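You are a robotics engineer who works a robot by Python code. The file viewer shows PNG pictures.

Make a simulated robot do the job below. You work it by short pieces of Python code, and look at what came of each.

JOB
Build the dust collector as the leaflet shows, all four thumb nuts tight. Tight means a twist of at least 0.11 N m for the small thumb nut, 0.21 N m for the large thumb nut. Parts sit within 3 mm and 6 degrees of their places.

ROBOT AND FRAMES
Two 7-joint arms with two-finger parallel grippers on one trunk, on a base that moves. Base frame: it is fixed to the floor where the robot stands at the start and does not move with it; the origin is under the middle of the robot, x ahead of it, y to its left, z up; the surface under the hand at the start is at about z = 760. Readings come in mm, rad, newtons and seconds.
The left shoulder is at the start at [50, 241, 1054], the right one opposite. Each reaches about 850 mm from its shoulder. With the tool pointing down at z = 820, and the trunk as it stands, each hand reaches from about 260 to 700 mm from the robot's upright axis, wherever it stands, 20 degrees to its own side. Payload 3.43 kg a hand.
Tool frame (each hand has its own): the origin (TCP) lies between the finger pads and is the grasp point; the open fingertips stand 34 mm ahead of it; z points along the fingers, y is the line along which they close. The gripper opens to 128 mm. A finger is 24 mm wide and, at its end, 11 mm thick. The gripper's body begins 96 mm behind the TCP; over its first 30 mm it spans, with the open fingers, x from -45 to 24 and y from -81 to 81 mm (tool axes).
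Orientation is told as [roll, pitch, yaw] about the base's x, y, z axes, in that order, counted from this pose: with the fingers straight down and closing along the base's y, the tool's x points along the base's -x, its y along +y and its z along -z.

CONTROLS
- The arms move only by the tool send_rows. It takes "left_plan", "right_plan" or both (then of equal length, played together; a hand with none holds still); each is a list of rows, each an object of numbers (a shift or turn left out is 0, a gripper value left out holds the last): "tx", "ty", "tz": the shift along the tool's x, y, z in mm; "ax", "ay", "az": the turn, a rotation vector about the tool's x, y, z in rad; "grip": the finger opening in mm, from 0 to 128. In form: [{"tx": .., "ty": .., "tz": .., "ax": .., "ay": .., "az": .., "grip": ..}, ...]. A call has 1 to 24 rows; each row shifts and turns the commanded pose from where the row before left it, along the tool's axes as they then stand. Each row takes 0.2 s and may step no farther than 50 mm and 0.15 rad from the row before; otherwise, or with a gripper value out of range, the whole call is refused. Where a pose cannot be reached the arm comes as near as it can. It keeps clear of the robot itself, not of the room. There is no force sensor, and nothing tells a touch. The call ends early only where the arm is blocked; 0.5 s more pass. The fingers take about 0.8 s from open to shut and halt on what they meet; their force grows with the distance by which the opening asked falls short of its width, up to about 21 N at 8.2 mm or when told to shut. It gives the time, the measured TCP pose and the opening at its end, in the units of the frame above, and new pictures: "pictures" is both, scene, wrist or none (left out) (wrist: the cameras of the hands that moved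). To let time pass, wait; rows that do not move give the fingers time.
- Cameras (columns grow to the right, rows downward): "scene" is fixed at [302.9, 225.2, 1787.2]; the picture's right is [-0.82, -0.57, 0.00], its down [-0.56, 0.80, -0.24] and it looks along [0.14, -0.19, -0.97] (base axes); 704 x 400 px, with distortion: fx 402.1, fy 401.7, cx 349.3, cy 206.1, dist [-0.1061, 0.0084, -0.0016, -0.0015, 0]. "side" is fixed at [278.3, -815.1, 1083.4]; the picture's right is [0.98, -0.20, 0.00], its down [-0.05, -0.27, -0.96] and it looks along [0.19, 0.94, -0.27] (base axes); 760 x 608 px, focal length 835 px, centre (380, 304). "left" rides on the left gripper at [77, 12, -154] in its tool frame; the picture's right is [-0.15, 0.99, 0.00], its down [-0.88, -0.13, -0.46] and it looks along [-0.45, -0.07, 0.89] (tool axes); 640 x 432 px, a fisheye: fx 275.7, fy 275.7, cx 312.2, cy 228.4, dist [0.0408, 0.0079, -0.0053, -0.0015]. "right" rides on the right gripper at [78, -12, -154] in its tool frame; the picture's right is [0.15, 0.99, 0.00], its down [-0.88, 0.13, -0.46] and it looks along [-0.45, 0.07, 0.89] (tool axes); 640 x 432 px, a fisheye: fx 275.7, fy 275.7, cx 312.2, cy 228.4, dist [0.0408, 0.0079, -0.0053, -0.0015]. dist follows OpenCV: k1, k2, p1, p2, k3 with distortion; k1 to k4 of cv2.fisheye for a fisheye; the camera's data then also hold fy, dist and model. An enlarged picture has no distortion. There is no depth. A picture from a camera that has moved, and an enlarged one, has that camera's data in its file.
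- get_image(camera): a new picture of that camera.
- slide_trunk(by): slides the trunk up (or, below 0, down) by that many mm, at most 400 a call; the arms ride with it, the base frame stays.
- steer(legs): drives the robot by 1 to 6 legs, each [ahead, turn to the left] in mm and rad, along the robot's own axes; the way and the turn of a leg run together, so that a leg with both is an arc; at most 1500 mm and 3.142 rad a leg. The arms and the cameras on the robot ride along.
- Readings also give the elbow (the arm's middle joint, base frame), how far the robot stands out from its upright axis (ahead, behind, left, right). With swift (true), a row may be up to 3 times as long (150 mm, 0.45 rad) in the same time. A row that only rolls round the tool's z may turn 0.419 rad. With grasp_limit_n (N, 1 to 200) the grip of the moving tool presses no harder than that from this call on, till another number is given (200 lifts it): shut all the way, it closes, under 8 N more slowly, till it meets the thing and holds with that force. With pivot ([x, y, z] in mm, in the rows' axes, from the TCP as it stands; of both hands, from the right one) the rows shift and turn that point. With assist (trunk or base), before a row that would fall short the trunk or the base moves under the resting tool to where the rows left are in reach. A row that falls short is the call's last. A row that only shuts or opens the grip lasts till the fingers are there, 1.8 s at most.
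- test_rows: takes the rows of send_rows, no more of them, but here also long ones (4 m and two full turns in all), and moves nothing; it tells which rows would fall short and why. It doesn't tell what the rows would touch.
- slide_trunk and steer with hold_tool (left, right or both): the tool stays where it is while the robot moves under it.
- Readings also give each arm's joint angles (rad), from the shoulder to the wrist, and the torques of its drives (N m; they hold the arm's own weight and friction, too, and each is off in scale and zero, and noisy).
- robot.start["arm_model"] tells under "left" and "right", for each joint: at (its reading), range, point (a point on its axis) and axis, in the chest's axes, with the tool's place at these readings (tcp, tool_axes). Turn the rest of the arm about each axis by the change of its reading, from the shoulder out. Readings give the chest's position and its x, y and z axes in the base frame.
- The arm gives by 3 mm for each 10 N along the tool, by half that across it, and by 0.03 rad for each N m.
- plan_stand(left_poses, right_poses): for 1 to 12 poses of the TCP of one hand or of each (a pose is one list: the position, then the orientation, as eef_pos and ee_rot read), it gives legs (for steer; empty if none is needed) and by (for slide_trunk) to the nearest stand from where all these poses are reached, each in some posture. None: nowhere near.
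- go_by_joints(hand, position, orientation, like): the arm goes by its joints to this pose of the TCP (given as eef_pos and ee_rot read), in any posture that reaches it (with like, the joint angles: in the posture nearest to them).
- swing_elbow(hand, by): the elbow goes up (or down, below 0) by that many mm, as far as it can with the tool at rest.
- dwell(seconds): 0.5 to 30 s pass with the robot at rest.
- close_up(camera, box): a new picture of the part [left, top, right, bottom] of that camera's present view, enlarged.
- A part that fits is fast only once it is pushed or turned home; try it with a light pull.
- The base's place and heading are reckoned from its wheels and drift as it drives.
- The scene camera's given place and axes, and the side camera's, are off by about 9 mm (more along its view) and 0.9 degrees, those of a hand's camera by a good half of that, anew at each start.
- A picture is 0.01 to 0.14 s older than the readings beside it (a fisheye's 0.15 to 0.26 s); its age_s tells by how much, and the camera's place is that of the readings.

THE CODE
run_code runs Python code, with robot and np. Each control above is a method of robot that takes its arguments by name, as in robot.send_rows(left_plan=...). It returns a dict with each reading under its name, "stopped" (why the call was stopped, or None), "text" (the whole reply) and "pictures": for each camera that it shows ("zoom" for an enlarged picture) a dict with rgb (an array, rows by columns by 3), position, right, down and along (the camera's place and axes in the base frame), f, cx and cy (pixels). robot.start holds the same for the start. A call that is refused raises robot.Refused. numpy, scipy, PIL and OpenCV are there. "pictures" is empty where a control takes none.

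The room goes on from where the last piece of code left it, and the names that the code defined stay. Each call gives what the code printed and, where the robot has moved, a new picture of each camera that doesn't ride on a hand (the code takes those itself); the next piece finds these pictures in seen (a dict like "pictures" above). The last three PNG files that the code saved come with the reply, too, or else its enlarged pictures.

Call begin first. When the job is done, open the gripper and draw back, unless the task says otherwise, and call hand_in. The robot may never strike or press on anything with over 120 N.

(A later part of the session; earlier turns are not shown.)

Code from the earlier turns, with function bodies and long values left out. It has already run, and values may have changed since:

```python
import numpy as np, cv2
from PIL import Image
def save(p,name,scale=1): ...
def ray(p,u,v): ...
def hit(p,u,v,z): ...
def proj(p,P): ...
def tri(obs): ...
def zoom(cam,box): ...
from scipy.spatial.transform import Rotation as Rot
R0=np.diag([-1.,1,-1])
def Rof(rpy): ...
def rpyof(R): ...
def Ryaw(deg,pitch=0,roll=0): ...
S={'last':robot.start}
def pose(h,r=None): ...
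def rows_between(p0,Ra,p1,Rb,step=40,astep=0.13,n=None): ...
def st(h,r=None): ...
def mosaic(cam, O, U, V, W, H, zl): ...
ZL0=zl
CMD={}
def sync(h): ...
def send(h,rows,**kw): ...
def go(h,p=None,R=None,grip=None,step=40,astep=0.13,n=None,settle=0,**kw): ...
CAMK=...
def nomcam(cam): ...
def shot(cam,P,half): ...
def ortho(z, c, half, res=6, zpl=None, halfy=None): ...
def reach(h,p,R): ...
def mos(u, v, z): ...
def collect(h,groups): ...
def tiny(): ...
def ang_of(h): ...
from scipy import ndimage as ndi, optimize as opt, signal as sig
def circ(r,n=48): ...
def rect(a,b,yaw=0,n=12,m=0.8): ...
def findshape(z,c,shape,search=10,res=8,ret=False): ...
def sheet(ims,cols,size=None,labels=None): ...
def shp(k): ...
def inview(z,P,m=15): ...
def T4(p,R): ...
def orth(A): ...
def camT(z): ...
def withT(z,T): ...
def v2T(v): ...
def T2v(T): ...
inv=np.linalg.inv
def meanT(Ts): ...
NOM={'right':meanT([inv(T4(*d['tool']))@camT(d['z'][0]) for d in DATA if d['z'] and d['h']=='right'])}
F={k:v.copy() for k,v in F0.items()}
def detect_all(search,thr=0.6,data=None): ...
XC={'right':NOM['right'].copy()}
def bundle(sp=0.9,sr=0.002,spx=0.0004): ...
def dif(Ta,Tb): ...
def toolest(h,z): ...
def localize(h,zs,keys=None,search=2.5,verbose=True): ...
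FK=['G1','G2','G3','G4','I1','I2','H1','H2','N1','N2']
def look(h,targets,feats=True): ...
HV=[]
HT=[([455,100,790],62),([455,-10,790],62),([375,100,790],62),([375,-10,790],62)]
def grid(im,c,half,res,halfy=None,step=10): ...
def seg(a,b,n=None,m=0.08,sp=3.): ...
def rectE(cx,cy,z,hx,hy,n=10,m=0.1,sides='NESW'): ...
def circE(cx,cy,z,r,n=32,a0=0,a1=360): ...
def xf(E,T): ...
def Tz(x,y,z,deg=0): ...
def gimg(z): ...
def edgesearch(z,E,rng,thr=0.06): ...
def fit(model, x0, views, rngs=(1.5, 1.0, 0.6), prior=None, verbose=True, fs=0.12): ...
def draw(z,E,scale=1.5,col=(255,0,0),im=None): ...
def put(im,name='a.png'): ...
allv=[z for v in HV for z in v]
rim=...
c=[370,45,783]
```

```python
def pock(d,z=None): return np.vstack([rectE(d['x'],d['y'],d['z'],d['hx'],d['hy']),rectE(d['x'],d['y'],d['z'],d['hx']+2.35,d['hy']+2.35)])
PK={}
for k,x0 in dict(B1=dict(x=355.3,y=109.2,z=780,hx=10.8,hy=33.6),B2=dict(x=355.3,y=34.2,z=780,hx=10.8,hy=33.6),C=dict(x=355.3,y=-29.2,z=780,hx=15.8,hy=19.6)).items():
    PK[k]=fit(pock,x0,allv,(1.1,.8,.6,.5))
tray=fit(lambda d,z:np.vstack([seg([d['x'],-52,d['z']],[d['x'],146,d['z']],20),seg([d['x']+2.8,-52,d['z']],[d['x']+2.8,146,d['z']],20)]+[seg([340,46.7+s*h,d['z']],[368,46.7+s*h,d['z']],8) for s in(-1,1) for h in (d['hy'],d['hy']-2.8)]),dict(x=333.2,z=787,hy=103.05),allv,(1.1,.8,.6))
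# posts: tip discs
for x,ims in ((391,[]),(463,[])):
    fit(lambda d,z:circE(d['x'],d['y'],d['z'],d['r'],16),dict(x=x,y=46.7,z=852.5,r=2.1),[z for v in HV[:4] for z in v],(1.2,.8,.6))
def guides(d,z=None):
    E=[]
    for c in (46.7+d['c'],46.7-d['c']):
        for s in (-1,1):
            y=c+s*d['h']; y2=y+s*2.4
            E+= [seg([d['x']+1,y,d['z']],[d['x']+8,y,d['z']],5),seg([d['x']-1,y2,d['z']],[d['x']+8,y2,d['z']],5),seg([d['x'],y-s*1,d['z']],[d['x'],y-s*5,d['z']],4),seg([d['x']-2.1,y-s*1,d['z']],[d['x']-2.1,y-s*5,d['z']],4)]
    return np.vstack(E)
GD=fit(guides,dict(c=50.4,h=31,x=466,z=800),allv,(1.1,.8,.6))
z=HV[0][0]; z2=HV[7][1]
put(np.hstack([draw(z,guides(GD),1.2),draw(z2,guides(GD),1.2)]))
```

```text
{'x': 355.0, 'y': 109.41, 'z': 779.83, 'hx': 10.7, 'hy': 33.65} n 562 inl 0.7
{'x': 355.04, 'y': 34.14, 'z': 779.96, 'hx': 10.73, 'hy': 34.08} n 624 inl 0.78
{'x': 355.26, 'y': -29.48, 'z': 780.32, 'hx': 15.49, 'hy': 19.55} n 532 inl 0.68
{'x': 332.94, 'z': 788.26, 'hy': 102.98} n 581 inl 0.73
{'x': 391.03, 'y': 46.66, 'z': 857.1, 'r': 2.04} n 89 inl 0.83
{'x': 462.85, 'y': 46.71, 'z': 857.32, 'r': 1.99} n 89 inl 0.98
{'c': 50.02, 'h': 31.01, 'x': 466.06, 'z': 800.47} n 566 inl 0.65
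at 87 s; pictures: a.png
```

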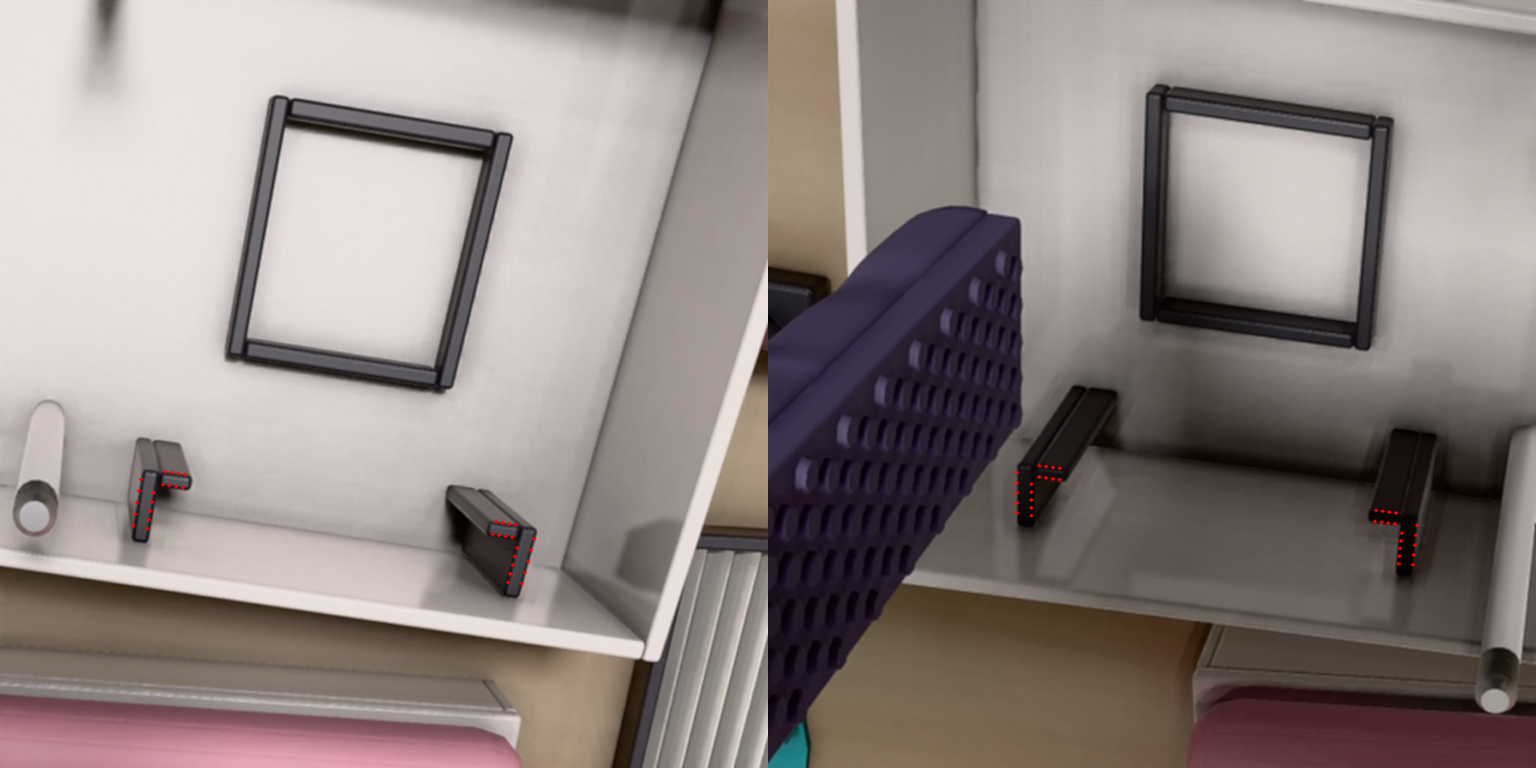

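```python
HC=np.array([426.95,46.7])
def housingE(parts='rtpgb'):
    E=[]
    if 'r' in parts: E+=[rectE(0,0,818.3,52.05,103.05,20),rectE(0,0,818.3,49.25,100.25,20)]
    if 't' in parts: E+=[seg([x,-99,788.3],[x,99,788.3],20) for x in(-94,-91.2)]+[seg([-88,s*h,788.3],[-58,s*h,788.3],6) for s in(-1,1) for h in (103,100.2)]
    if 'p' in parts: E+=[rectE(-0.1,s*50.2,771.9,h,h,6) for s in(-1,1) for h in (17.8,20.1)]
    if 'b' in parts: E+=[rectE(-71.9,y,780,hx+t,hy+t,6) for y,hx,hy in((62.6,10.7,33.8),(-12.5,10.7,33.8),(-76.1,15.5,19.55)) for t in (0,2.35)]
    return np.vstack(E)
TH=Tz(HC[0],HC[1],0,0)
def fitcam(zs,pts,x0=None):
    T0=camT(zs[0])
    def res(x):
        T=T0@v2T(x*[1,1,1,.001,.001,.001]); return np.concatenate([x/[9,9,12,16,16,16]*.3]+[(proj(withT(zs[i],T),P)[0]-u) for i,u,P in pts])
    s=opt.least_squares(res,np.zeros(6),loss='soft_l1'); print(np.round(s.x,1),np.round(s.fun[6:],1)); return T0@v2T(s.x*[1,1,1,.001,.001,.001])
zs=[zoom('side',b) for b in [[265,265,455,417],[270,395,460,547],[400,355,640,547]]]
pts=[(0,(434,123),(391,46.7,857.2)),(0,(826,105),(462.9,46.7,857.2)),(0,(429,506),(374.9,-56.3,818.3)),(0,(1046,470),(479,-56.3,818.3)),(0,(288,180),(374.9,149.7,818.3)),(0,(793,157),(479,149.7,818.3)),(0,(176,697),(333,-56.3,788.3)),(0,(94,195),F['H2']),(1,(388,105),F['N1']),(1,(185,240),F['N2']),(2,(649,245),F['I1']),(2,(840,569),F['I2'])]
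FIX={}
FIX['side']=fitcam(zs,[(i,(np.array(u)+.5)/1.5-.5,P) for i,u,P in pts])
# scene from first mosaic
sp=[]
for k,(u,v) in dict(G1=(692,731),G2=(792,733),G3=(879,735),G4=(980,737),I1=(1358,239),I2=(1697,296),H1=(335,562),H2=(330,746),N1=(1268,714),N2=(1375,807)).items():
    sp.append((0,proj(ZL0[0],[660-(v+.5)/2.5,420-(u+.5)/2.5,760.])[0],F[k]))
for (u,v),P in [((947,426),(462.9,46.7,857.2)),((944,624),(391,46.7,857.2)),((1201,409),(479,-56.3,818.3)),((657,396),(479,149.7,818.3))]:
    sp.append((0,proj(ZL0[0],[660-(v+.5)/2.5,420-(u+.5)/2.5,760.])[0],P))
FIX['scene']=fitcam(ZL0,sp)
def refcam(zs,T,E,rngs=(1,.7,.5)):
    for rng in rngs:
        ob=[edgesearch(withT(z,T),E,rng) for z in zs]
        def res(x):
            Tn=T@v2T(x*[1,1,1,.001,.001,.001]); r=[x*0.02]
            for z,(ok,q,n,ppm) in zip(zs,ob):
                if ok.any(): r.append(np.sum((proj(withT(z,Tn),E[ok,:3])-q[ok])*n[ok],1)/ppm[ok])
            return np.concatenate(r)
        s=opt.least_squares(res,np.zeros(6),loss='cauchy',f_scale=.12); T=T@v2T(s.x*[1,1,1,.001,.001,.001]); print(np.round(s.x,2),len(s.fun),np.mean(abs(s.fun)<.2))
    return T
Ef=np.vstack([circE(*F[k],r,40) for k,r in dict(I1=11,I2=11,N1=11.6,N2=11.6,H1=3.6,H2=3.6).items()])
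Eall=np.vstack([xf(housingE('rt'),TH),Ef])
FIX['side']=refcam(zs,FIX['side'],Eall); FIX['scene']=refcam(ZL0,FIX['scene'],Eall)
ZL0=[withT(z,FIX['scene']) for z in ZL0]; ZS0=[withT(z,FIX['side']) for z in zs]
for c in FIX: CAMK[c]=withT(CAMK[c],FIX[c])
def fshot(cam,P,half): return withT(shot(cam,P,half),FIX[cam])
put(draw(ZS0[0],np.vstack([xf(housingE(),TH),Ef]),1.3))
```

```text
[-5.5  1.3 -7.8 -0.9 -6.6 -6.3] [ 0.9 -4.7 -0.8 -4.  -0.9  1.7  1.6  1.9 -0.8 -0.1 -0.2 -0.1 -1.3  0.6  0.9  0.6  0.1 -0.4  1.4 -0.5  0.   0.7 -0.3 -0.3]
[  7.8  -3.6  -3.5   1.7   6.4 -26.2] [-0.6 -0.2 -0.4  0.3  0.2 -0.2 -0.1  0.5 -0.   0.4 -0.5 -0.1 -0.   0.1  0.5 -0.2  0.3  0.4  0.8 -0.7  0.9 -0.3 -0.3  1.1 -0.3  0.  -0.3 -1.3]
[ 0.85 -0.44  1.81 -0.73 -0.68  1.44] 440 0.7840909090909091
[ 0.09 -0.14 -0.07 -0.16 -0.09  0.14] 441 0.8027210884353742
[ 0.    0.03  0.02  0.03 -0.01 -0.04] 438 0.8036529680365296
[ 1.86  2.9   0.93  2.7  -1.77 -0.07] 1268 0.8012618296529969
[-0.12 -0.02 -0.01 -0.01  0.12 -0.01] 1272 0.7963836477987422
[-0.01 -0.01 -0.   -0.01  0.01 -0.  ] 1272 0.7948113207547169
at 87 s; pictures: a.png
```

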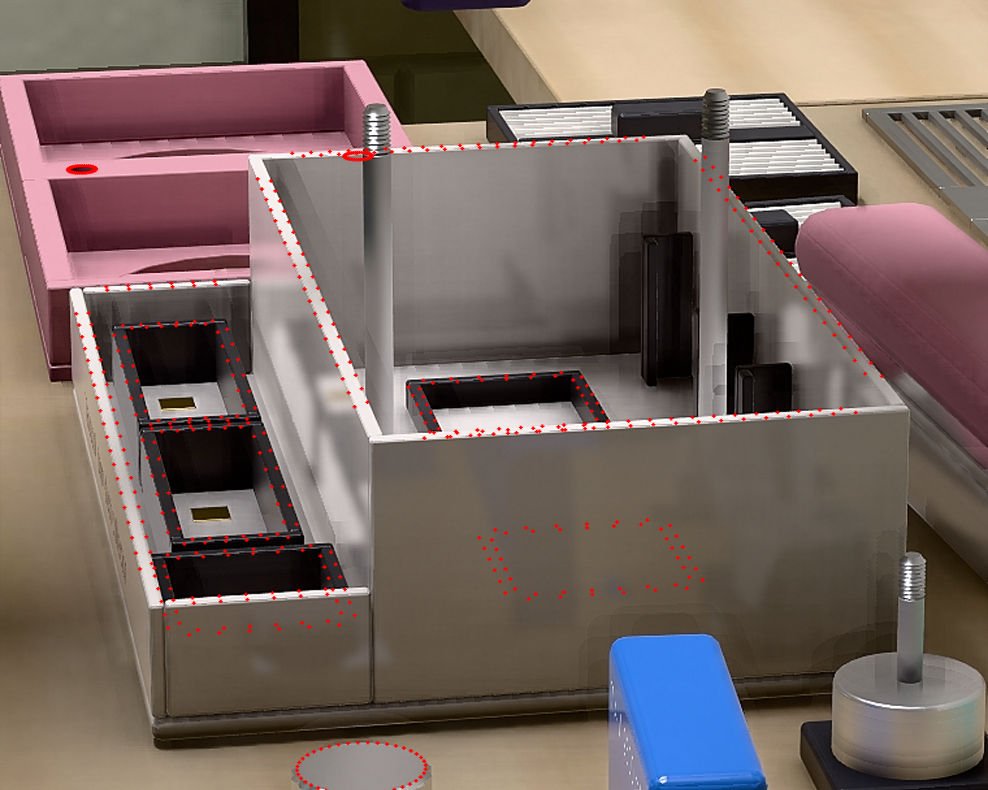

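```python
def vortho(z,c,hw,hh,res=8,step=5,normal=None):
    z0=z[0] if isinstance(z,list) else z
    c=np.array(c,float); d=c-z0['position'] if normal is None else np.array(normal,float); d[2]=0; d/=np.linalg.norm(d); rt=np.array([d[1],-d[0],0])
    im=mosaic(None,c-rt*hw+[0,0,hh],2*hw*rt,np.array([0,0,-2*hh]),int(2*hw*res),int(2*hh*res),z if isinstance(z,list) else [z])
    for zz in np.arange(np.ceil((c[2]-hh)/step)*step,c[2]+hh,step):
        v=int(round((c[2]+hh-zz)*res-.5)); cv2.line(im,(0,v),(8,v),(255,0,0),1); cv2.line(im,(int(hw*res)-3,v),(int(hw*res)+3,v),(255,0,0),1); cv2.putText(im,str(int(zz)),(10,v+4),0,0.4,(255,0,0),1)
    for s in np.arange(-np.floor(hw/step)*step,hw,step):
        u=int(round((hw+s)*res-.5)); cv2.line(im,(u,0),(u,8),(255,0,0),1); cv2.putText(im,str(int(s)),(u-8,20),0,0.4,(255,0,0),1)
    return im
PV=[]
PT=[([465,-100,775],42),([470,-178,775],42),([448,-245,790],45),([418,-145,785],52),([395,-240,785],52)]
for p,ang in [([530,-130,900],(0,0,0)),([440,-190,900],(0,0,0))]:
    go('right',p,Ryaw(*ang)); PV.append(look('right',PT))
c=[450,-180,766]
put(grid(ortho(PV[0],c,85,5,halfy=115),c,85,5,115))
```

```text
loc ['I1'] [ 0.39 -0.59  0.14  0.04  0.04  0.01] rms 0.27
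loc ['G1', 'G3', 'G4', 'I1', 'N1', 'N2'] [-0.22 -0.7  -0.34 -0.15  0.03 -0.09] rms 0.7
at 91 s; pictures: scene, side, a.png
```

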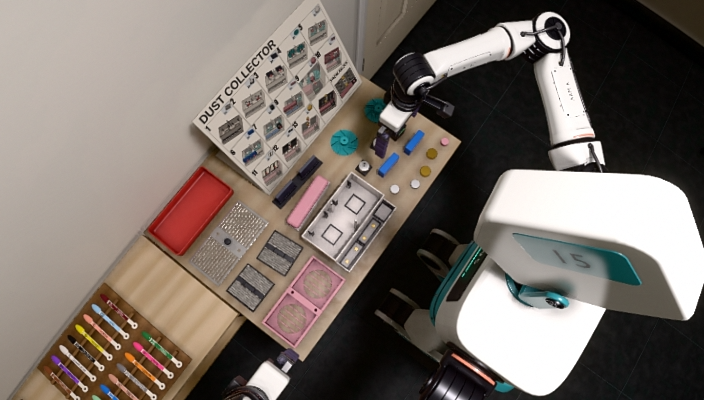

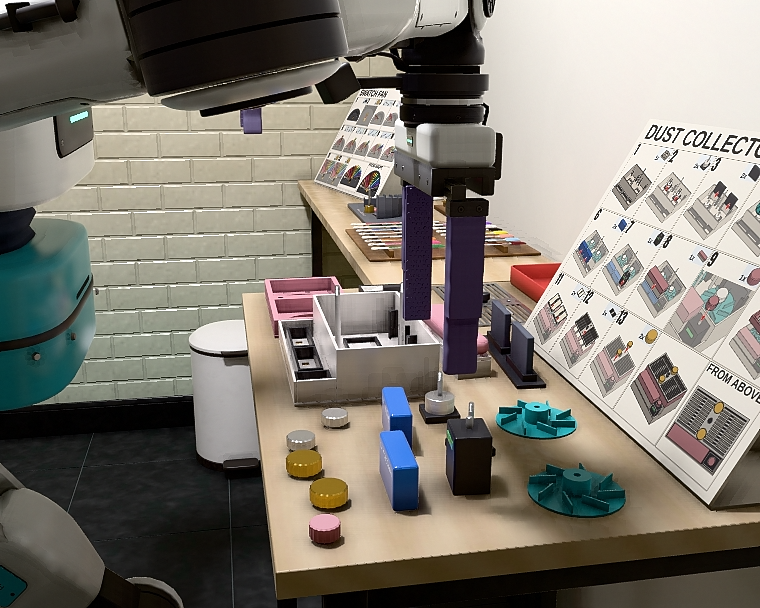

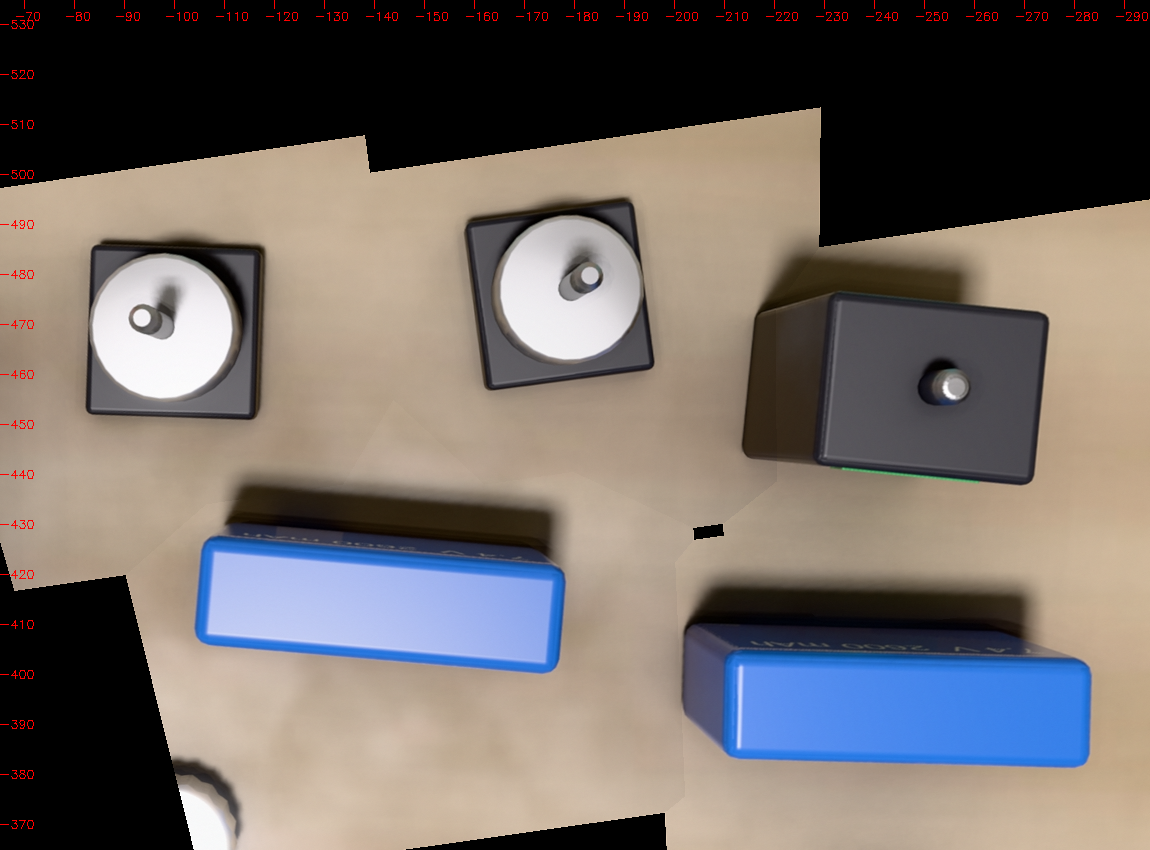

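```python
def motorE(d,z=None):
    return xf(np.vstack([rectE(0,0,d.get('zb',765.3),d.get('h',17),d.get('h',17),8),circE(0,0,d.get('zc',781),d.get('r',14),32),circE(0,0,d.get('zt',803),d.get('rt',1.6),12)]),Tz(d['x'],d['y'],0,d['a']))
pv=[z for v in PV for z in v[:2]]+[z for z in ZL0 if inview(z,[470,-140,770])]
M1=fit(motorE,dict(x=468.6,y=-100,a=-2,zb=765.5,h=17,zc=780,r=14,zt=802,rt=1.6),pv,(1.5,1.2,.8,.6))
M2=fit(motorE,dict(M1,x=476,y=-177,a=7),pv,(1.5,1.2,.8,.6))
zs=[fshot('side',[468,-100,785],40),fshot('side',[556,-129,775],45),fshot('side',[367,-99.5,770],30),fshot('side',[347,-240,770],30),fshot('side',[333.5,-294,770],30)]
put(np.hstack([vortho(zs[0],[M1['x'],M1['y'],783],28,30,9),vortho(zs[1],[*F['I1'][:2],783],42,30,9)]),'a.png')
put(np.hstack([vortho(zs[2],[*F['N1'][:2],768],20,18,10),vortho(zs[3],[*F['N4'][:2],768],22,18,10),vortho(zs[4],[*F['K'][:2],768],20,18,10)]),'b.png')
```

```text
{'x': 468.66, 'y': -100.04, 'a': -1.6, 'zb': 767.36, 'h': 16.58, 'zc': 780.82, 'r': 13.68, 'zt': 806.31, 'rt': 1.73} n 353 inl 0.59
{'x': 476.06, 'y': -177.17, 'a': 7.64, 'zb': 766.94, 'h': 16.66, 'zc': 780.99, 'r': 13.72, 'zt': 804.99, 'rt': 1.49} n 293 inl 0.67
at 91 s; pictures: a.png, b.png
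```

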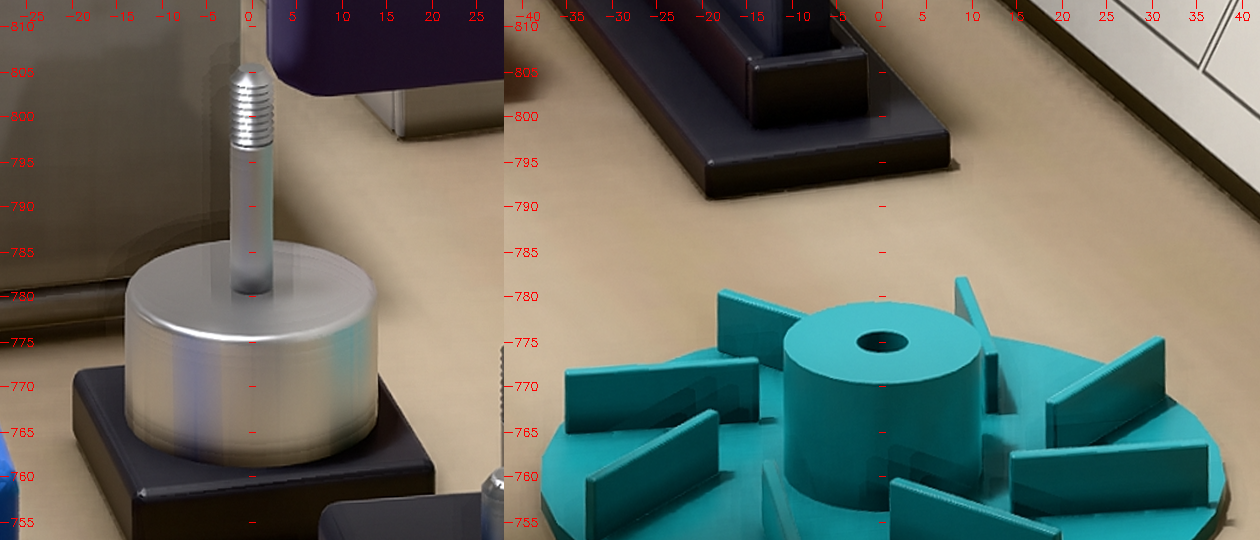

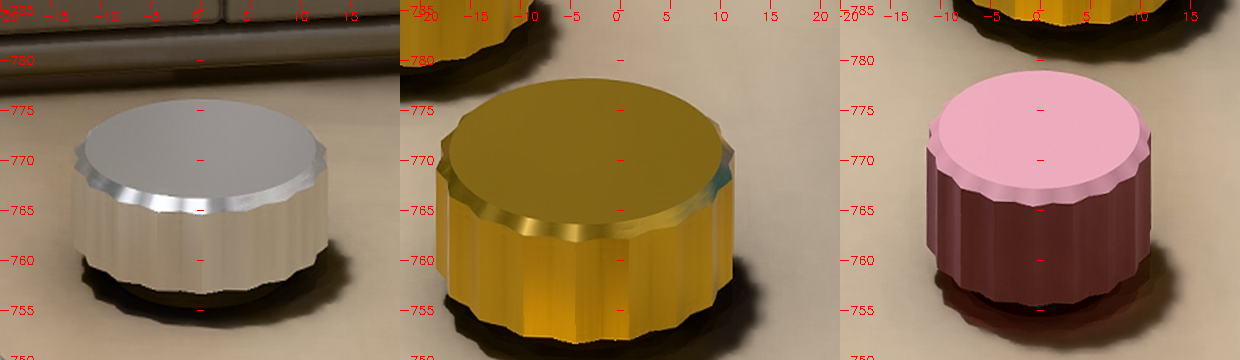

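```python
Tt=PV[1][0]['Tt']
def fingerE(op,tip=34,hw=12):
    E=[]
    for s in(-1,1):
        y=s*op/2
        E+=[seg([-hw,y,tip],[hw,y,tip],8,0),seg([hw,y,tip],[hw,y,0],10,0),seg([-hw,y,tip],[-hw,y,0],10,0),seg([hw,y,tip],[hw,y+s*11,tip],4,0),seg([-hw,y+s*11,tip],[hw,y+s*11,tip],8,0)]
    return np.vstack(E)
z=fshot('side',(Tt@[0,0,15,1])[:3],55)
E=xf(fingerE(128),Tt)
put(draw(z,E,1.3),'a.png')
zz=[withT(shot('right',(Tt@[0,s*66,20,1])[:3],30),Tt@XC['right']) for s in(-1,1)]
put(np.hstack([draw(z,E,1) for z in zz]),'b.png')
```

```text
at 91 s; pictures: a.png, b.png
```

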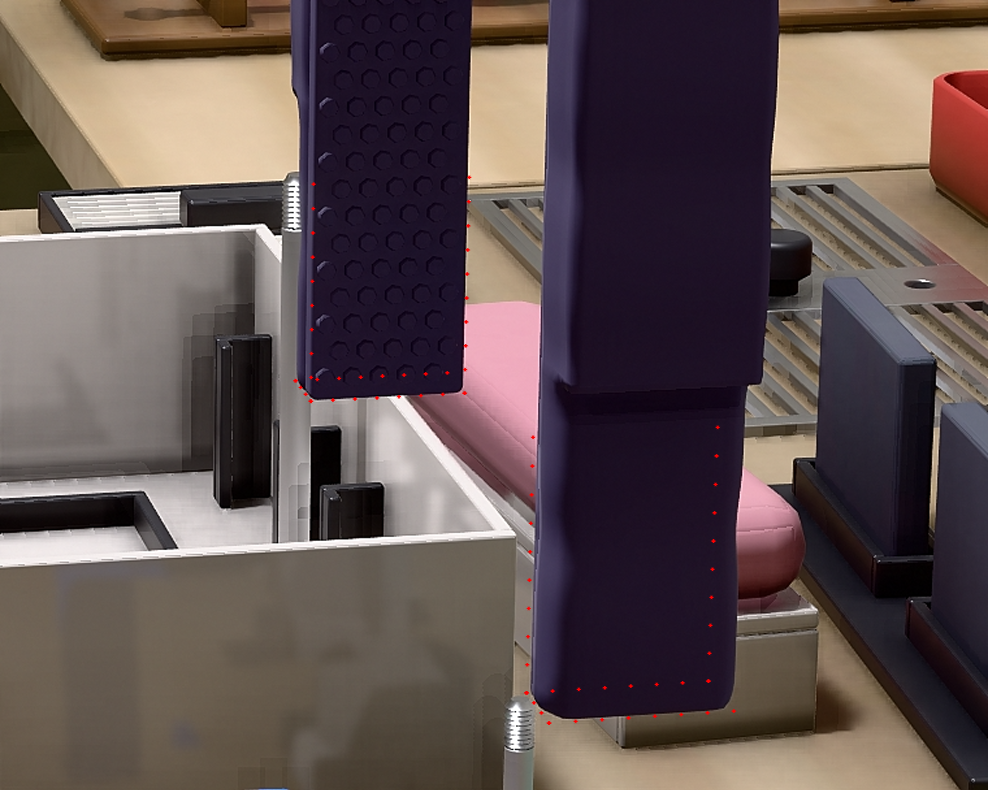

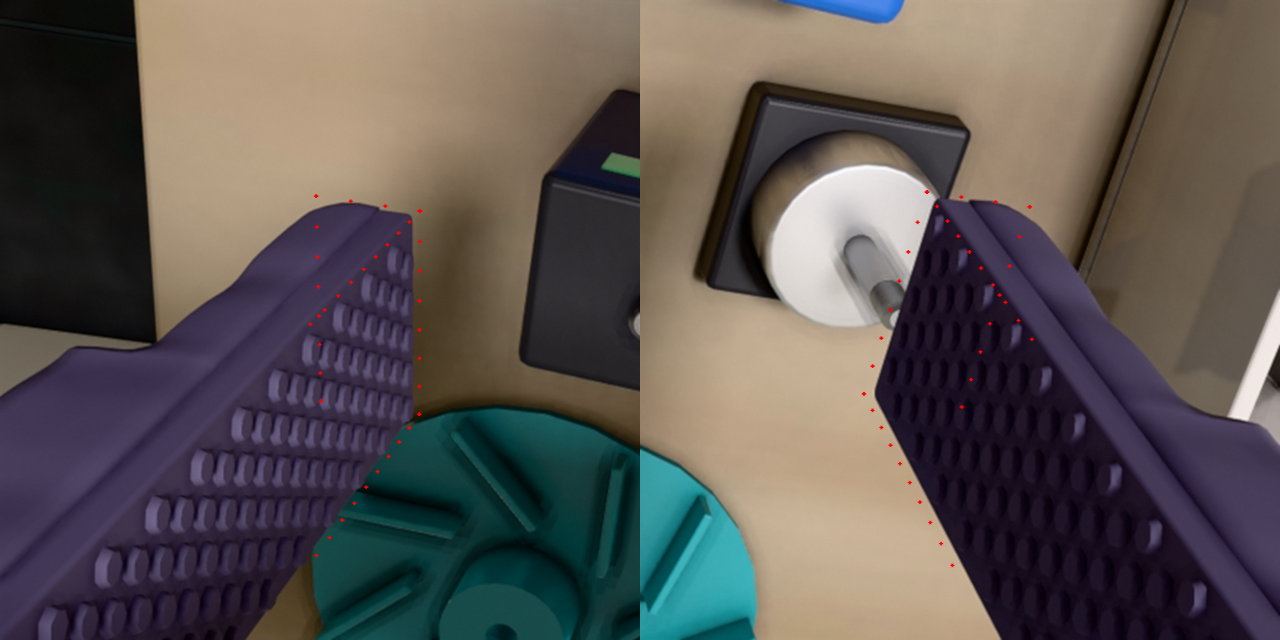

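```python
def view(h,targets,wait=True):
    if wait: S['last']=robot.dwell(seconds=0.5)
    zs=[shot(h,P,half) for P,half in targets]; zs=[z for z in zs if z is not None]
    T=toolest(h,zs[0]); S['Tt']=T
    return [dict(withT(z,T@XC[h]),Tt=T) for z in zs]
def dT(T0,d,c=None):
    # shift/turn in world axes about the origin of T0 (or about c)
    Q=Rot.from_rotvec(np.radians([d.get('rx',0),d.get('ry',0),d.get('a',0)])).as_matrix()
    c=T0[:3,3] if c is None else np.array(c,float)
    return T4(c+Q@(T0[:3,3]-c)+[d.get('x',0),d.get('y',0),d.get('z',0)],Q@T0[:3,:3])
def fitobj(E,T0,views,dof='x y a',rngs=(1.5,1,.6),prior=None,c=None,verbose=True):
    fn=E if callable(E) else (lambda T,z:E)
    d=fit(lambda d,z:xf(fn(dT(T0,d,c),z),dT(T0,d,c)),{k:0. for k in dof.split()},views,rngs,prior,verbose)
    return dT(T0,d,c)
def show(T,name=''):
    e=np.degrees(Rot.from_matrix(T[:3,:3] if T[2,2]>0 else T[:3,:3]@R0.T).as_euler('xyz')); print(name,np.round(T[:3,3],2),np.round(e,2))
def cmdT(h): return T4(*CMD[h])
def goT(h,T,**kw): return go(h,T[:3,3],T[:3,:3],**kw)
def correct(h,Tnow,Twant,**kw):
    # move so that the true tool pose Tnow becomes Twant
    p,R=CMD[h]; return go(h,p+Twant[:3,3]-Tnow[:3,3],Twant[:3,:3]@Tnow[:3,:3].T@R,**kw)
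def grip(h,w,**kw):
    r=send(h,[{'grip':float(w)}],**kw); return r[h+'_opening']
def rel(h,d,**kw): return go(h,CMD[h][0]+np.array(d,float),**kw)
def cyl(z,T,r,z0,z1,n=6):
    # silhouette lines of an upright cylinder in object frame
    c=(inv(T)@np.r_[z['position'],1])[:2]; D=np.linalg.norm(c); a=np.arctan2(c[1],c[0]); b=np.arccos(min(1,r/D))
    return np.vstack([seg([r*np.cos(a+s*b),r*np.sin(a+s*b),z0],[r*np.cos(a+s*b),r*np.sin(a+s*b),z1],n) for s in(-1,1)])
def motorM(T,z):  # origin at the bottom centre
    return np.vstack([rectE(0,0,7,16.7,16.7,8),circE(0,0,21,13.7,32),circE(0,0,45.6,1.6,10),cyl(z,T,2.45,24,36)])
ZT=759.9
TM=Tz(M1['x'],M1['y'],ZT,M1['a'])
go('right',[M1['x'],M1['y'],870],Ryaw(M1['a']),grip=46)
go('right',[M1['x']-0.6,M1['y']-1.2,822],step=20)
v=view('right',[(TM[:3,3]+[0,0,20],38)]); show(S['Tt'],'tool')
TMv=fitobj(motorM,TM,v); show(TMv); show(inv(S['Tt'])@TMv,'in tool')
put(draw(v[0],xf(motorM(TMv,v[0]),TMv),1.0))
```

```text
tool [ 468.51 -100.09  823.45] [-0.15  0.04 -1.61]
{'x': 0.39, 'y': 0.9, 'a': 0.45} n 82 inl 0.55
 [469.05 -99.14 759.9 ] [ 0.    0.   -1.16]
in tool [-0.56  1.13 63.55] [-0.15 -0.04 -0.45]
at 94 s; pictures: scene, side, a.png
```

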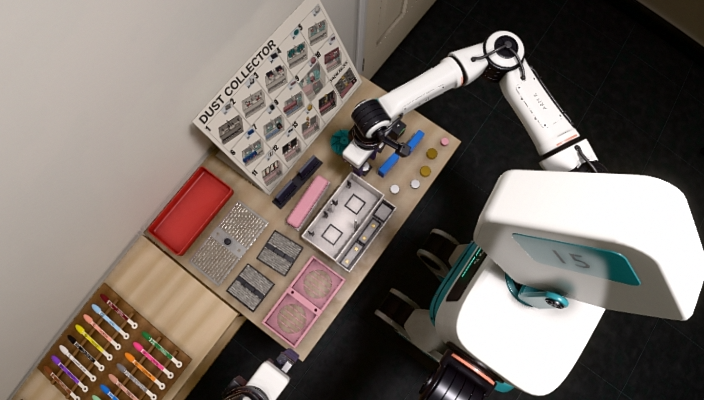

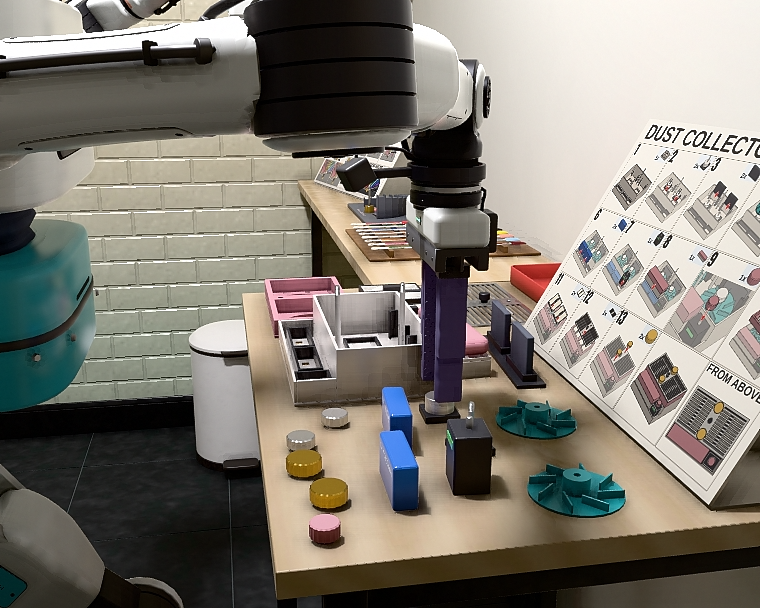

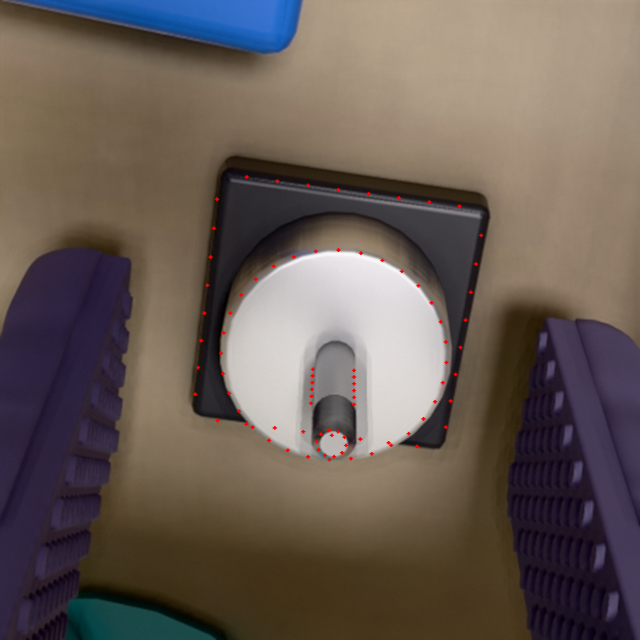

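```python
def boxsil(z,T,hx,hy,z0,z1,rho=0.8,n=8,m=0.12,sides='NESW',vert=False,bottom=True,cx=0,cy=0):
    c=(inv(T)@np.r_[z['position'],1])[:3]; E=[]
    for k in sides:
        nn=dict(N=(1,0),S=(-1,0),W=(0,1),E=(0,-1))[k]; nn=np.array([*nn,0.]); t=np.array([-nn[1],nn[0],0]); a,b=(hx,hy) if k in 'NS' else (hy,hx)
        o=np.array([cx,cy,0.]); vis=(c-o)@nn>a
        if vis and not bottom: continue
        p=o+nn*(a-rho)+[0,0,z0+rho if vis else z1-rho]; r=c-p; r-=t*(r@t); r/=np.linalg.norm(r); u=np.cross(r,t); u*=np.sign(u@nn)
        p=p+rho*u; E.append(seg(p-t*b,p+t*b,n,m))
    if vert:
        for sx in(-1,1):
            for sy in(-1,1):
                if (sx*(c[0]-cx)>hx)!=(sy*(c[1]-cy)>hy):
                    p=np.array([cx+sx*(hx-rho),cy+sy*(hy-rho),0]); r=c-p; u=np.array([-r[1],r[0],0]); u/=np.linalg.norm(u); u*=np.sign(u@[sx,sy,0]); p=p+rho*u
                    E.append(seg(p+[0,0,z0],p+[0,0,z1],n,m))
    return np.vstack(E)
def motorM(T,z):
    return np.vstack([boxsil(z,T,17,17,0,7,0.8),circE(0,0,20.9,13.6,32),circE(0,0,45.8,1.55,10),cyl(z,T,2.45,24,36)])
TMv=fitobj(motorM,TM,v); show(TMv)
Tw=T4(TMv[:3,3]+[0,0,43.7],TMv[:3,:3]@R0)
correct('right',S['Tt'],Tw,step=10)
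v=view('right',[(TM[:3,3]+[0,0,20],38)]); show(S['Tt'],'tool')
TMv=fitobj(motorM,TMv,v,'x y z a',prior=dict(z=.5)); show(inv(S['Tt'])@TMv,'in tool')
print(grip('right',0))
v=view('right',[(TM[:3,3]+[0,0,20],38)]); show(S['Tt'],'tool')
TMv=fitobj(motorM,TMv,v,'x y z a',prior=dict(z=.5)); show(inv(S['Tt'])@TMv,'in tool'); st('right')
put(draw(v[0],xf(motorM(TMv,v[0]),TMv),1.0))
```

```text
{'x': 0.37, 'y': 1.12, 'a': -0.16} n 80 inl 0.72
 [469.03 -98.92 759.9 ] [ 0.    0.   -1.76]
tool [468.18 -99.8  801.74] [ 0.17 -0.2  -1.69]
{'x': 0.85, 'y': -0.39, 'z': 0.1, 'a': 0.15} n 58 inl 0.55
in tool [-1.54  0.41 41.74] [ 0.17  0.2  -0.08]
26.7
tool [468.14 -99.1  802.15] [ 0.17 -0.26 -1.69]
{'x': -0.06, 'y': 0.56, 'z': 0.01, 'a': -0.2} n 55 inl 0.62
in tool [-1.48  0.27 42.14] [0.17 0.26 0.12]
right t 96.1 pos [469.1 -97.9 802.6] rpy [ 0.2 -0.2 -1.7] open 26.7 q [ 1.64  0.48 -1.71  1.66 -1.52  1.45 -1.94] chest z 1053.9
at 96 s; pictures: scene, side, a.png
```

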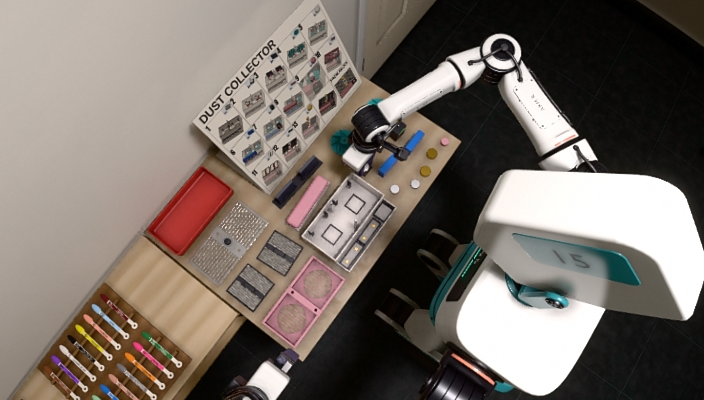

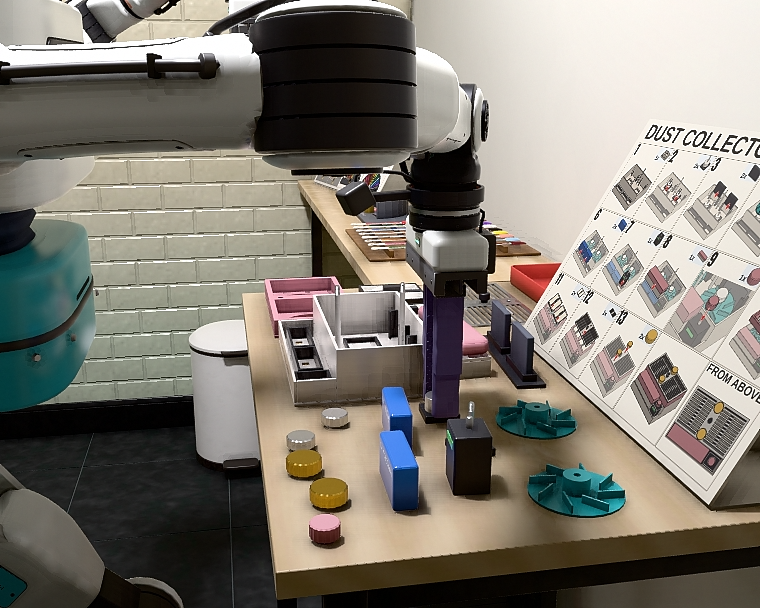

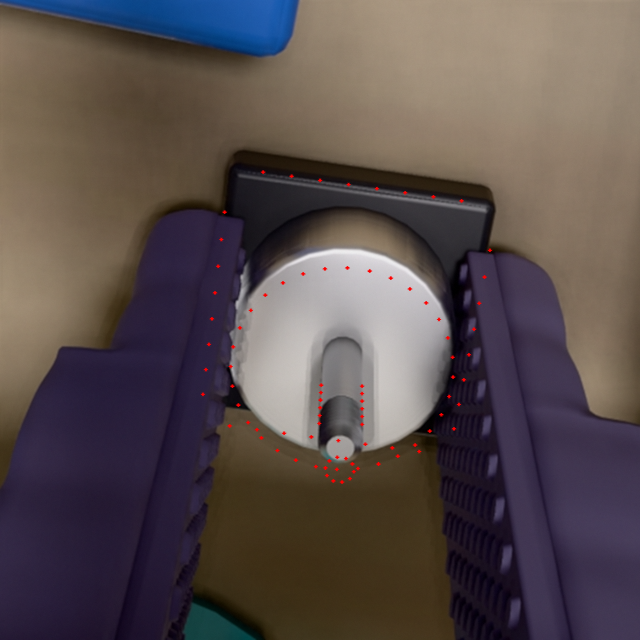

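```python
def escore(z,E,offs):
    gu,gv=gimg(z); h,w=gu.shape[:2]; u=proj(z,E[:,:3]); t=proj(z,E[:,:3]+0.5*E[:,3:6])-u; t/=np.maximum(np.linalg.norm(t,axis=1),1e-9)[:,None]
    q=proj(z,(E[None,:,:3]+offs[:,None,:]).reshape(-1,3)).reshape(len(offs),len(E),2)
    i=np.rint(q[...,1]).astype(int);j=np.rint(q[...,0]).astype(int); ok=(i>=0)&(j>=0)&(i<h)&(j<w); i=np.clip(i,0,h-1);j=np.clip(j,0,w-1)
    a=gu[i,j];b=gv[i,j]; gn=np.linalg.norm(-a*t[None,:,1:2]+b*t[None,:,0:1],axis=2); gt=np.linalg.norm(a*t[None,:,0:1]+b*t[None,:,1:2],axis=2)
    return (np.sqrt(np.clip(gn-2*gt,0,1.0))*ok).sum(1)
def fitobj(E,T0,views,dof='x y a',rngs=(.8,.6,.5),prior=None,c=None,verbose=True,search=3.5,angs=(0,)):
    fn=E if callable(E) else (lambda T,z:E); Ti=T0
    if search:
        g=np.arange(-search,search+.01,max(0.2,search/25)); offs=np.array([(x,y,0) for x in g for y in g]); best=(-1,)
        for a in angs:
            Ta=dT(T0,dict(a=a),c); sc=sum(escore(z,xf(fn(Ta,z),Ta),offs) for z in views); k=sc.argmax()
            if sc[k]>best[0]: best=(sc[k],a,offs[k])
        T0=dT(T0,dict(a=best[1],x=best[2][0],y=best[2][1]),c)
    d=fit(lambda d,z:xf(fn(dT(T0,d,c),z),dT(T0,d,c)),{k:0. for k in dof.split()},views,rngs,prior,verbose)
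    return dT(T0,d,c)
TMv=fitobj(motorM,TM,v,'x y z a',prior=dict(z=2)); show(TMv); show(inv(S['Tt'])@TMv,'in tool')
sz=fshot('side',TM[:3,3]+[0,0,25],40)
put(np.hstack([draw(v[0],xf(motorM(TMv,v[0]),TMv),0.95),draw(sz,np.vstack([xf(motorM(TMv,sz),TMv),xf(fingerE(27),S['Tt'])]),1.0)]))
```

```text
{'x': -0.16, 'y': -0.19, 'z': 0.47, 'a': -0.19} n 73 inl 0.66
 [467.2  -99.12 760.37] [ 0.    0.   -1.79]
in tool [ 1.13 -0.18 41.77] [0.17 0.26 0.11]
at 96 s; pictures: a.png
```

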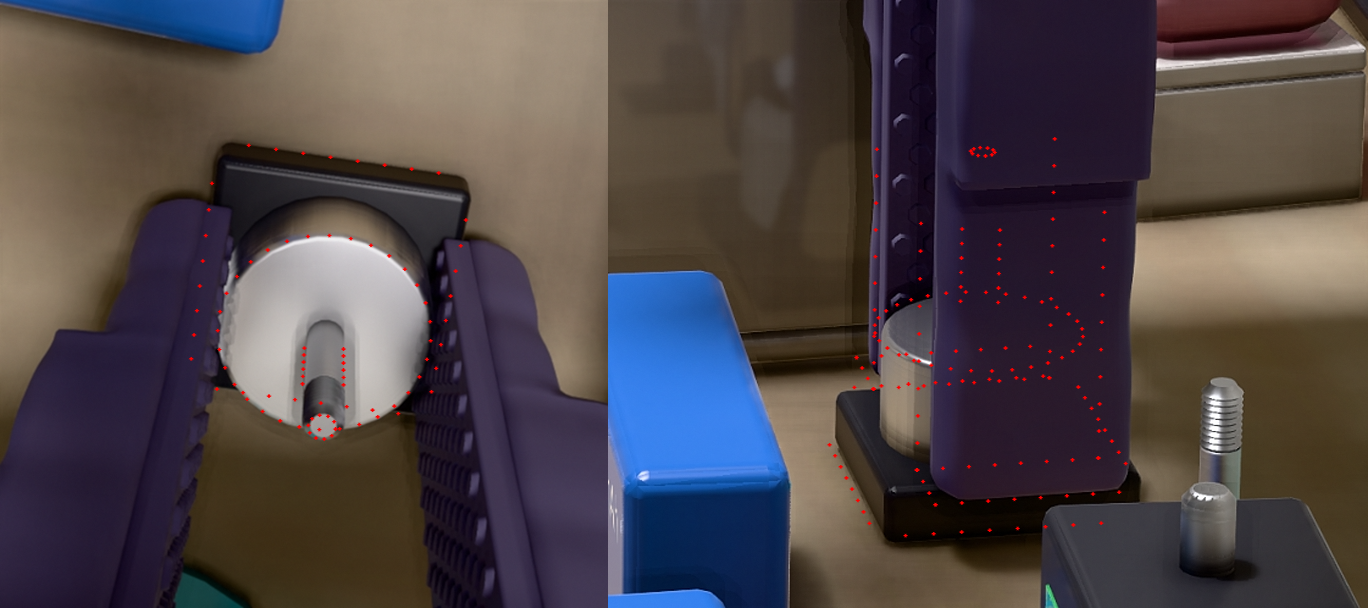

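```python
HP='rtpb'
def hview(h,targets,parts=None,verbose=True,E=None,hz=None):
    hz=hz if hz is not None else [((TH@[-20,s*55,800,1])[:3],75) for s in(-1,1)]
    v=view(h,targets+hz); Tt=v[0]['Tt']; E=housingE(parts or HP) if E is None else E
    Tf=fitobj(E,TH,v,'x y z rx ry a',prior=dict(x=1,y=1,z=.8,rx=.06,ry=.06,a=.1),c=Tt[:3,3],verbose=verbose,search=2.5)
    T=TH@inv(Tf)@Tt; S['Tt']=T
    if verbose: show(T,'tool'); print('  reading err',np.round(Tt[:3,3]-T[:3,3],2),'cmd err',np.round(CMD[h][0]-T[:3,3],2))
    return [dict(withT(z,T@XC[h]),Tt=T) for z in v]
v=hview('right',[(TM[:3,3]+[0,0,20],38)])
TMv=fitobj(motorM,TM,v[:1],'x y a'); G=inv(S['Tt'])@TMv; show(TMv); show(G,'in tool')
rel('right',[0,0,20],step=10); rel('right',[0,0,88])
Tgoal=TH@Tz(-0.1,50.1,765.8,0)
Tw=dT(Tgoal,dict(z=102))@inv(G); goT('right',Tw)
goT('right',dT(Tw,dict(z=-88)),step=25)
v=hview('right',[((cmdT('right')@G)[:3,3]+[0,0,15],42)])
Tp=fitobj(motorM,S['Tt']@G,v[:1],'x y a'); show(Tp,'part'); show(inv(S['Tt'])@Tp,'in tool')
put(draw(v[0],np.vstack([xf(motorM(Tp,v[0]),Tp),xf(housingE(),TH)]),1.2))
```

```text
{'x': 0.28, 'y': 0.25, 'z': -0.28, 'rx': 0.08, 'ry': -0.01, 'a': 0.07} n 796 inl 0.39
tool [469.16 -99.05 802.42] [ 0.09 -0.25 -1.76]
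  reading err [-1.02 -0.05 -0.28] cmd err [-0.58 -1.01 -0.28]
{'x': 0.01, 'y': -0.24, 'a': -0.72} n 70 inl 0.67
 [468.57 -98.98 759.9 ] [ 0.    0.   -2.33]
in tool [ 0.78 -0.01 42.52] [0.09 0.25 0.57]
{'x': -0.12, 'y': -0.45, 'z': 1.22, 'rx': 0.55, 'ry': -0.06, 'a': 0.05} n 485 inl 0.74
tool [427.48  98.69 821.27] [-0.13 -0.34  0.41]
  reading err [-0.42  0.26  1.23] cmd err [-0.04 -1.94  1.06]
{'x': 0.07, 'y': -0.11, 'a': -0.49} n 64 inl 0.61
part [427.12  98.57 778.74] [-0.22 -0.09 -0.66]
in tool [ 0.62 -0.02 42.52] [0.09 0.25 1.06]
at 102 s; pictures: scene, side, a.png
```

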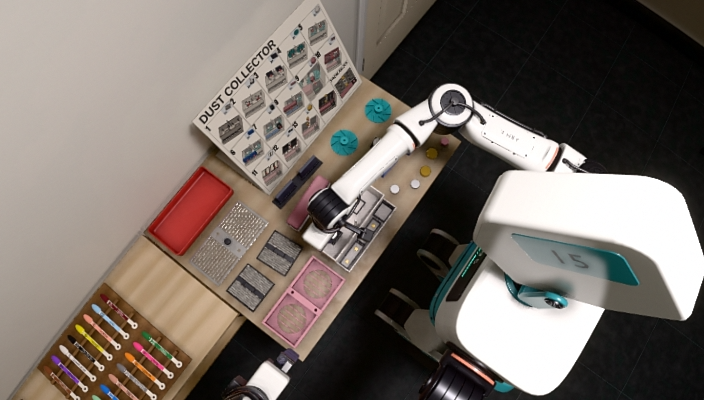

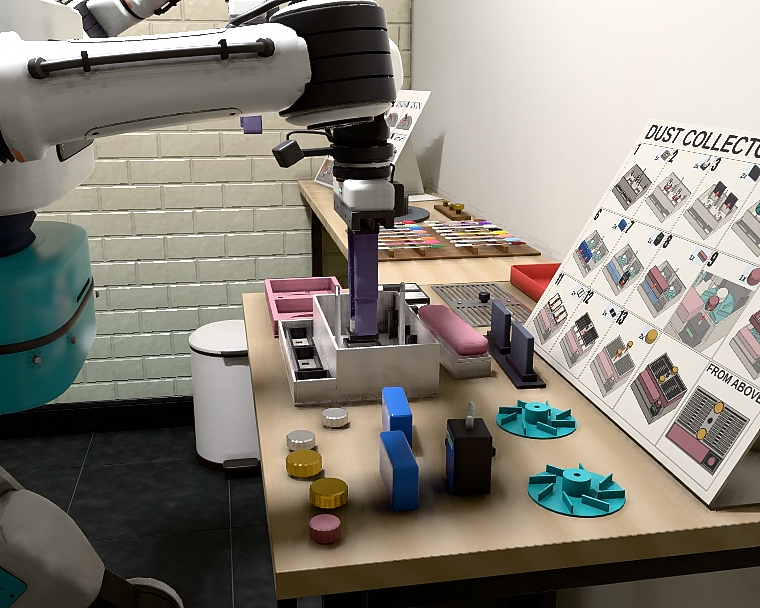

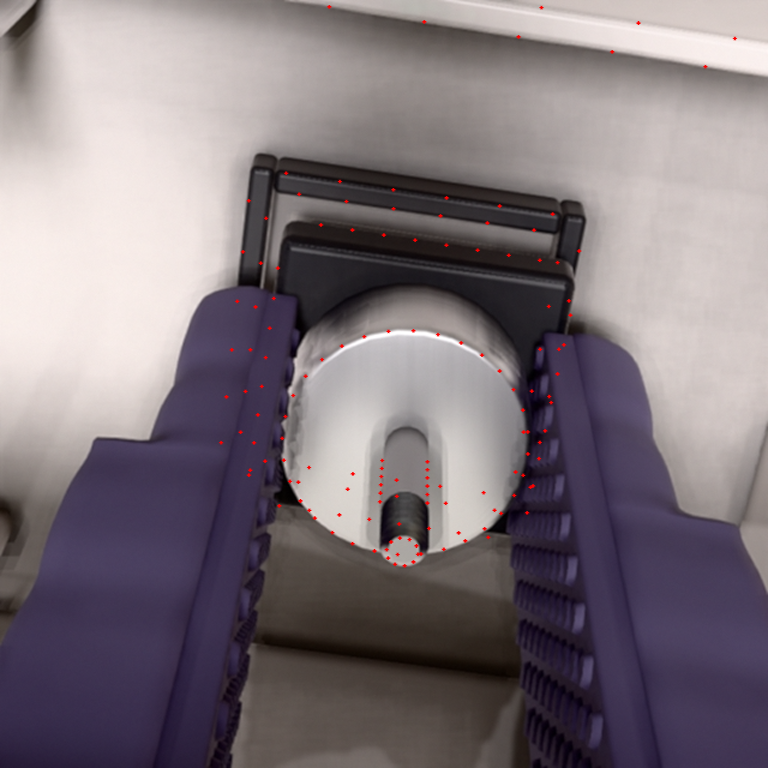

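```python
show(T4(*pose('right')),'eef'); show(cmdT('right'),'cmd')
zz=shot('right',[427,96,780],40); show(camT(zz)@inv(NOM['right']),'cam')
E=xf(housingE(),TH)
put(np.hstack([draw(z,E,1.2) for z in v[1:]]))
sz=fshot('side',[427,96,800],45); put(draw(sz,np.vstack([xf(motorM(Tp,sz),Tp),xf(fingerE(27),S['Tt'])]),1.0),'b.png')
```

```text
eef [427.2  98.8 822.9] [ 0.4  -0.4   0.46]
cmd [427.45  96.75 822.32] [ 0.09 -0.25  0.57]
cam [426.92  99.1  822.09] [ 0.43 -0.4   0.45]
at 102 s; pictures: a.png, b.png
```

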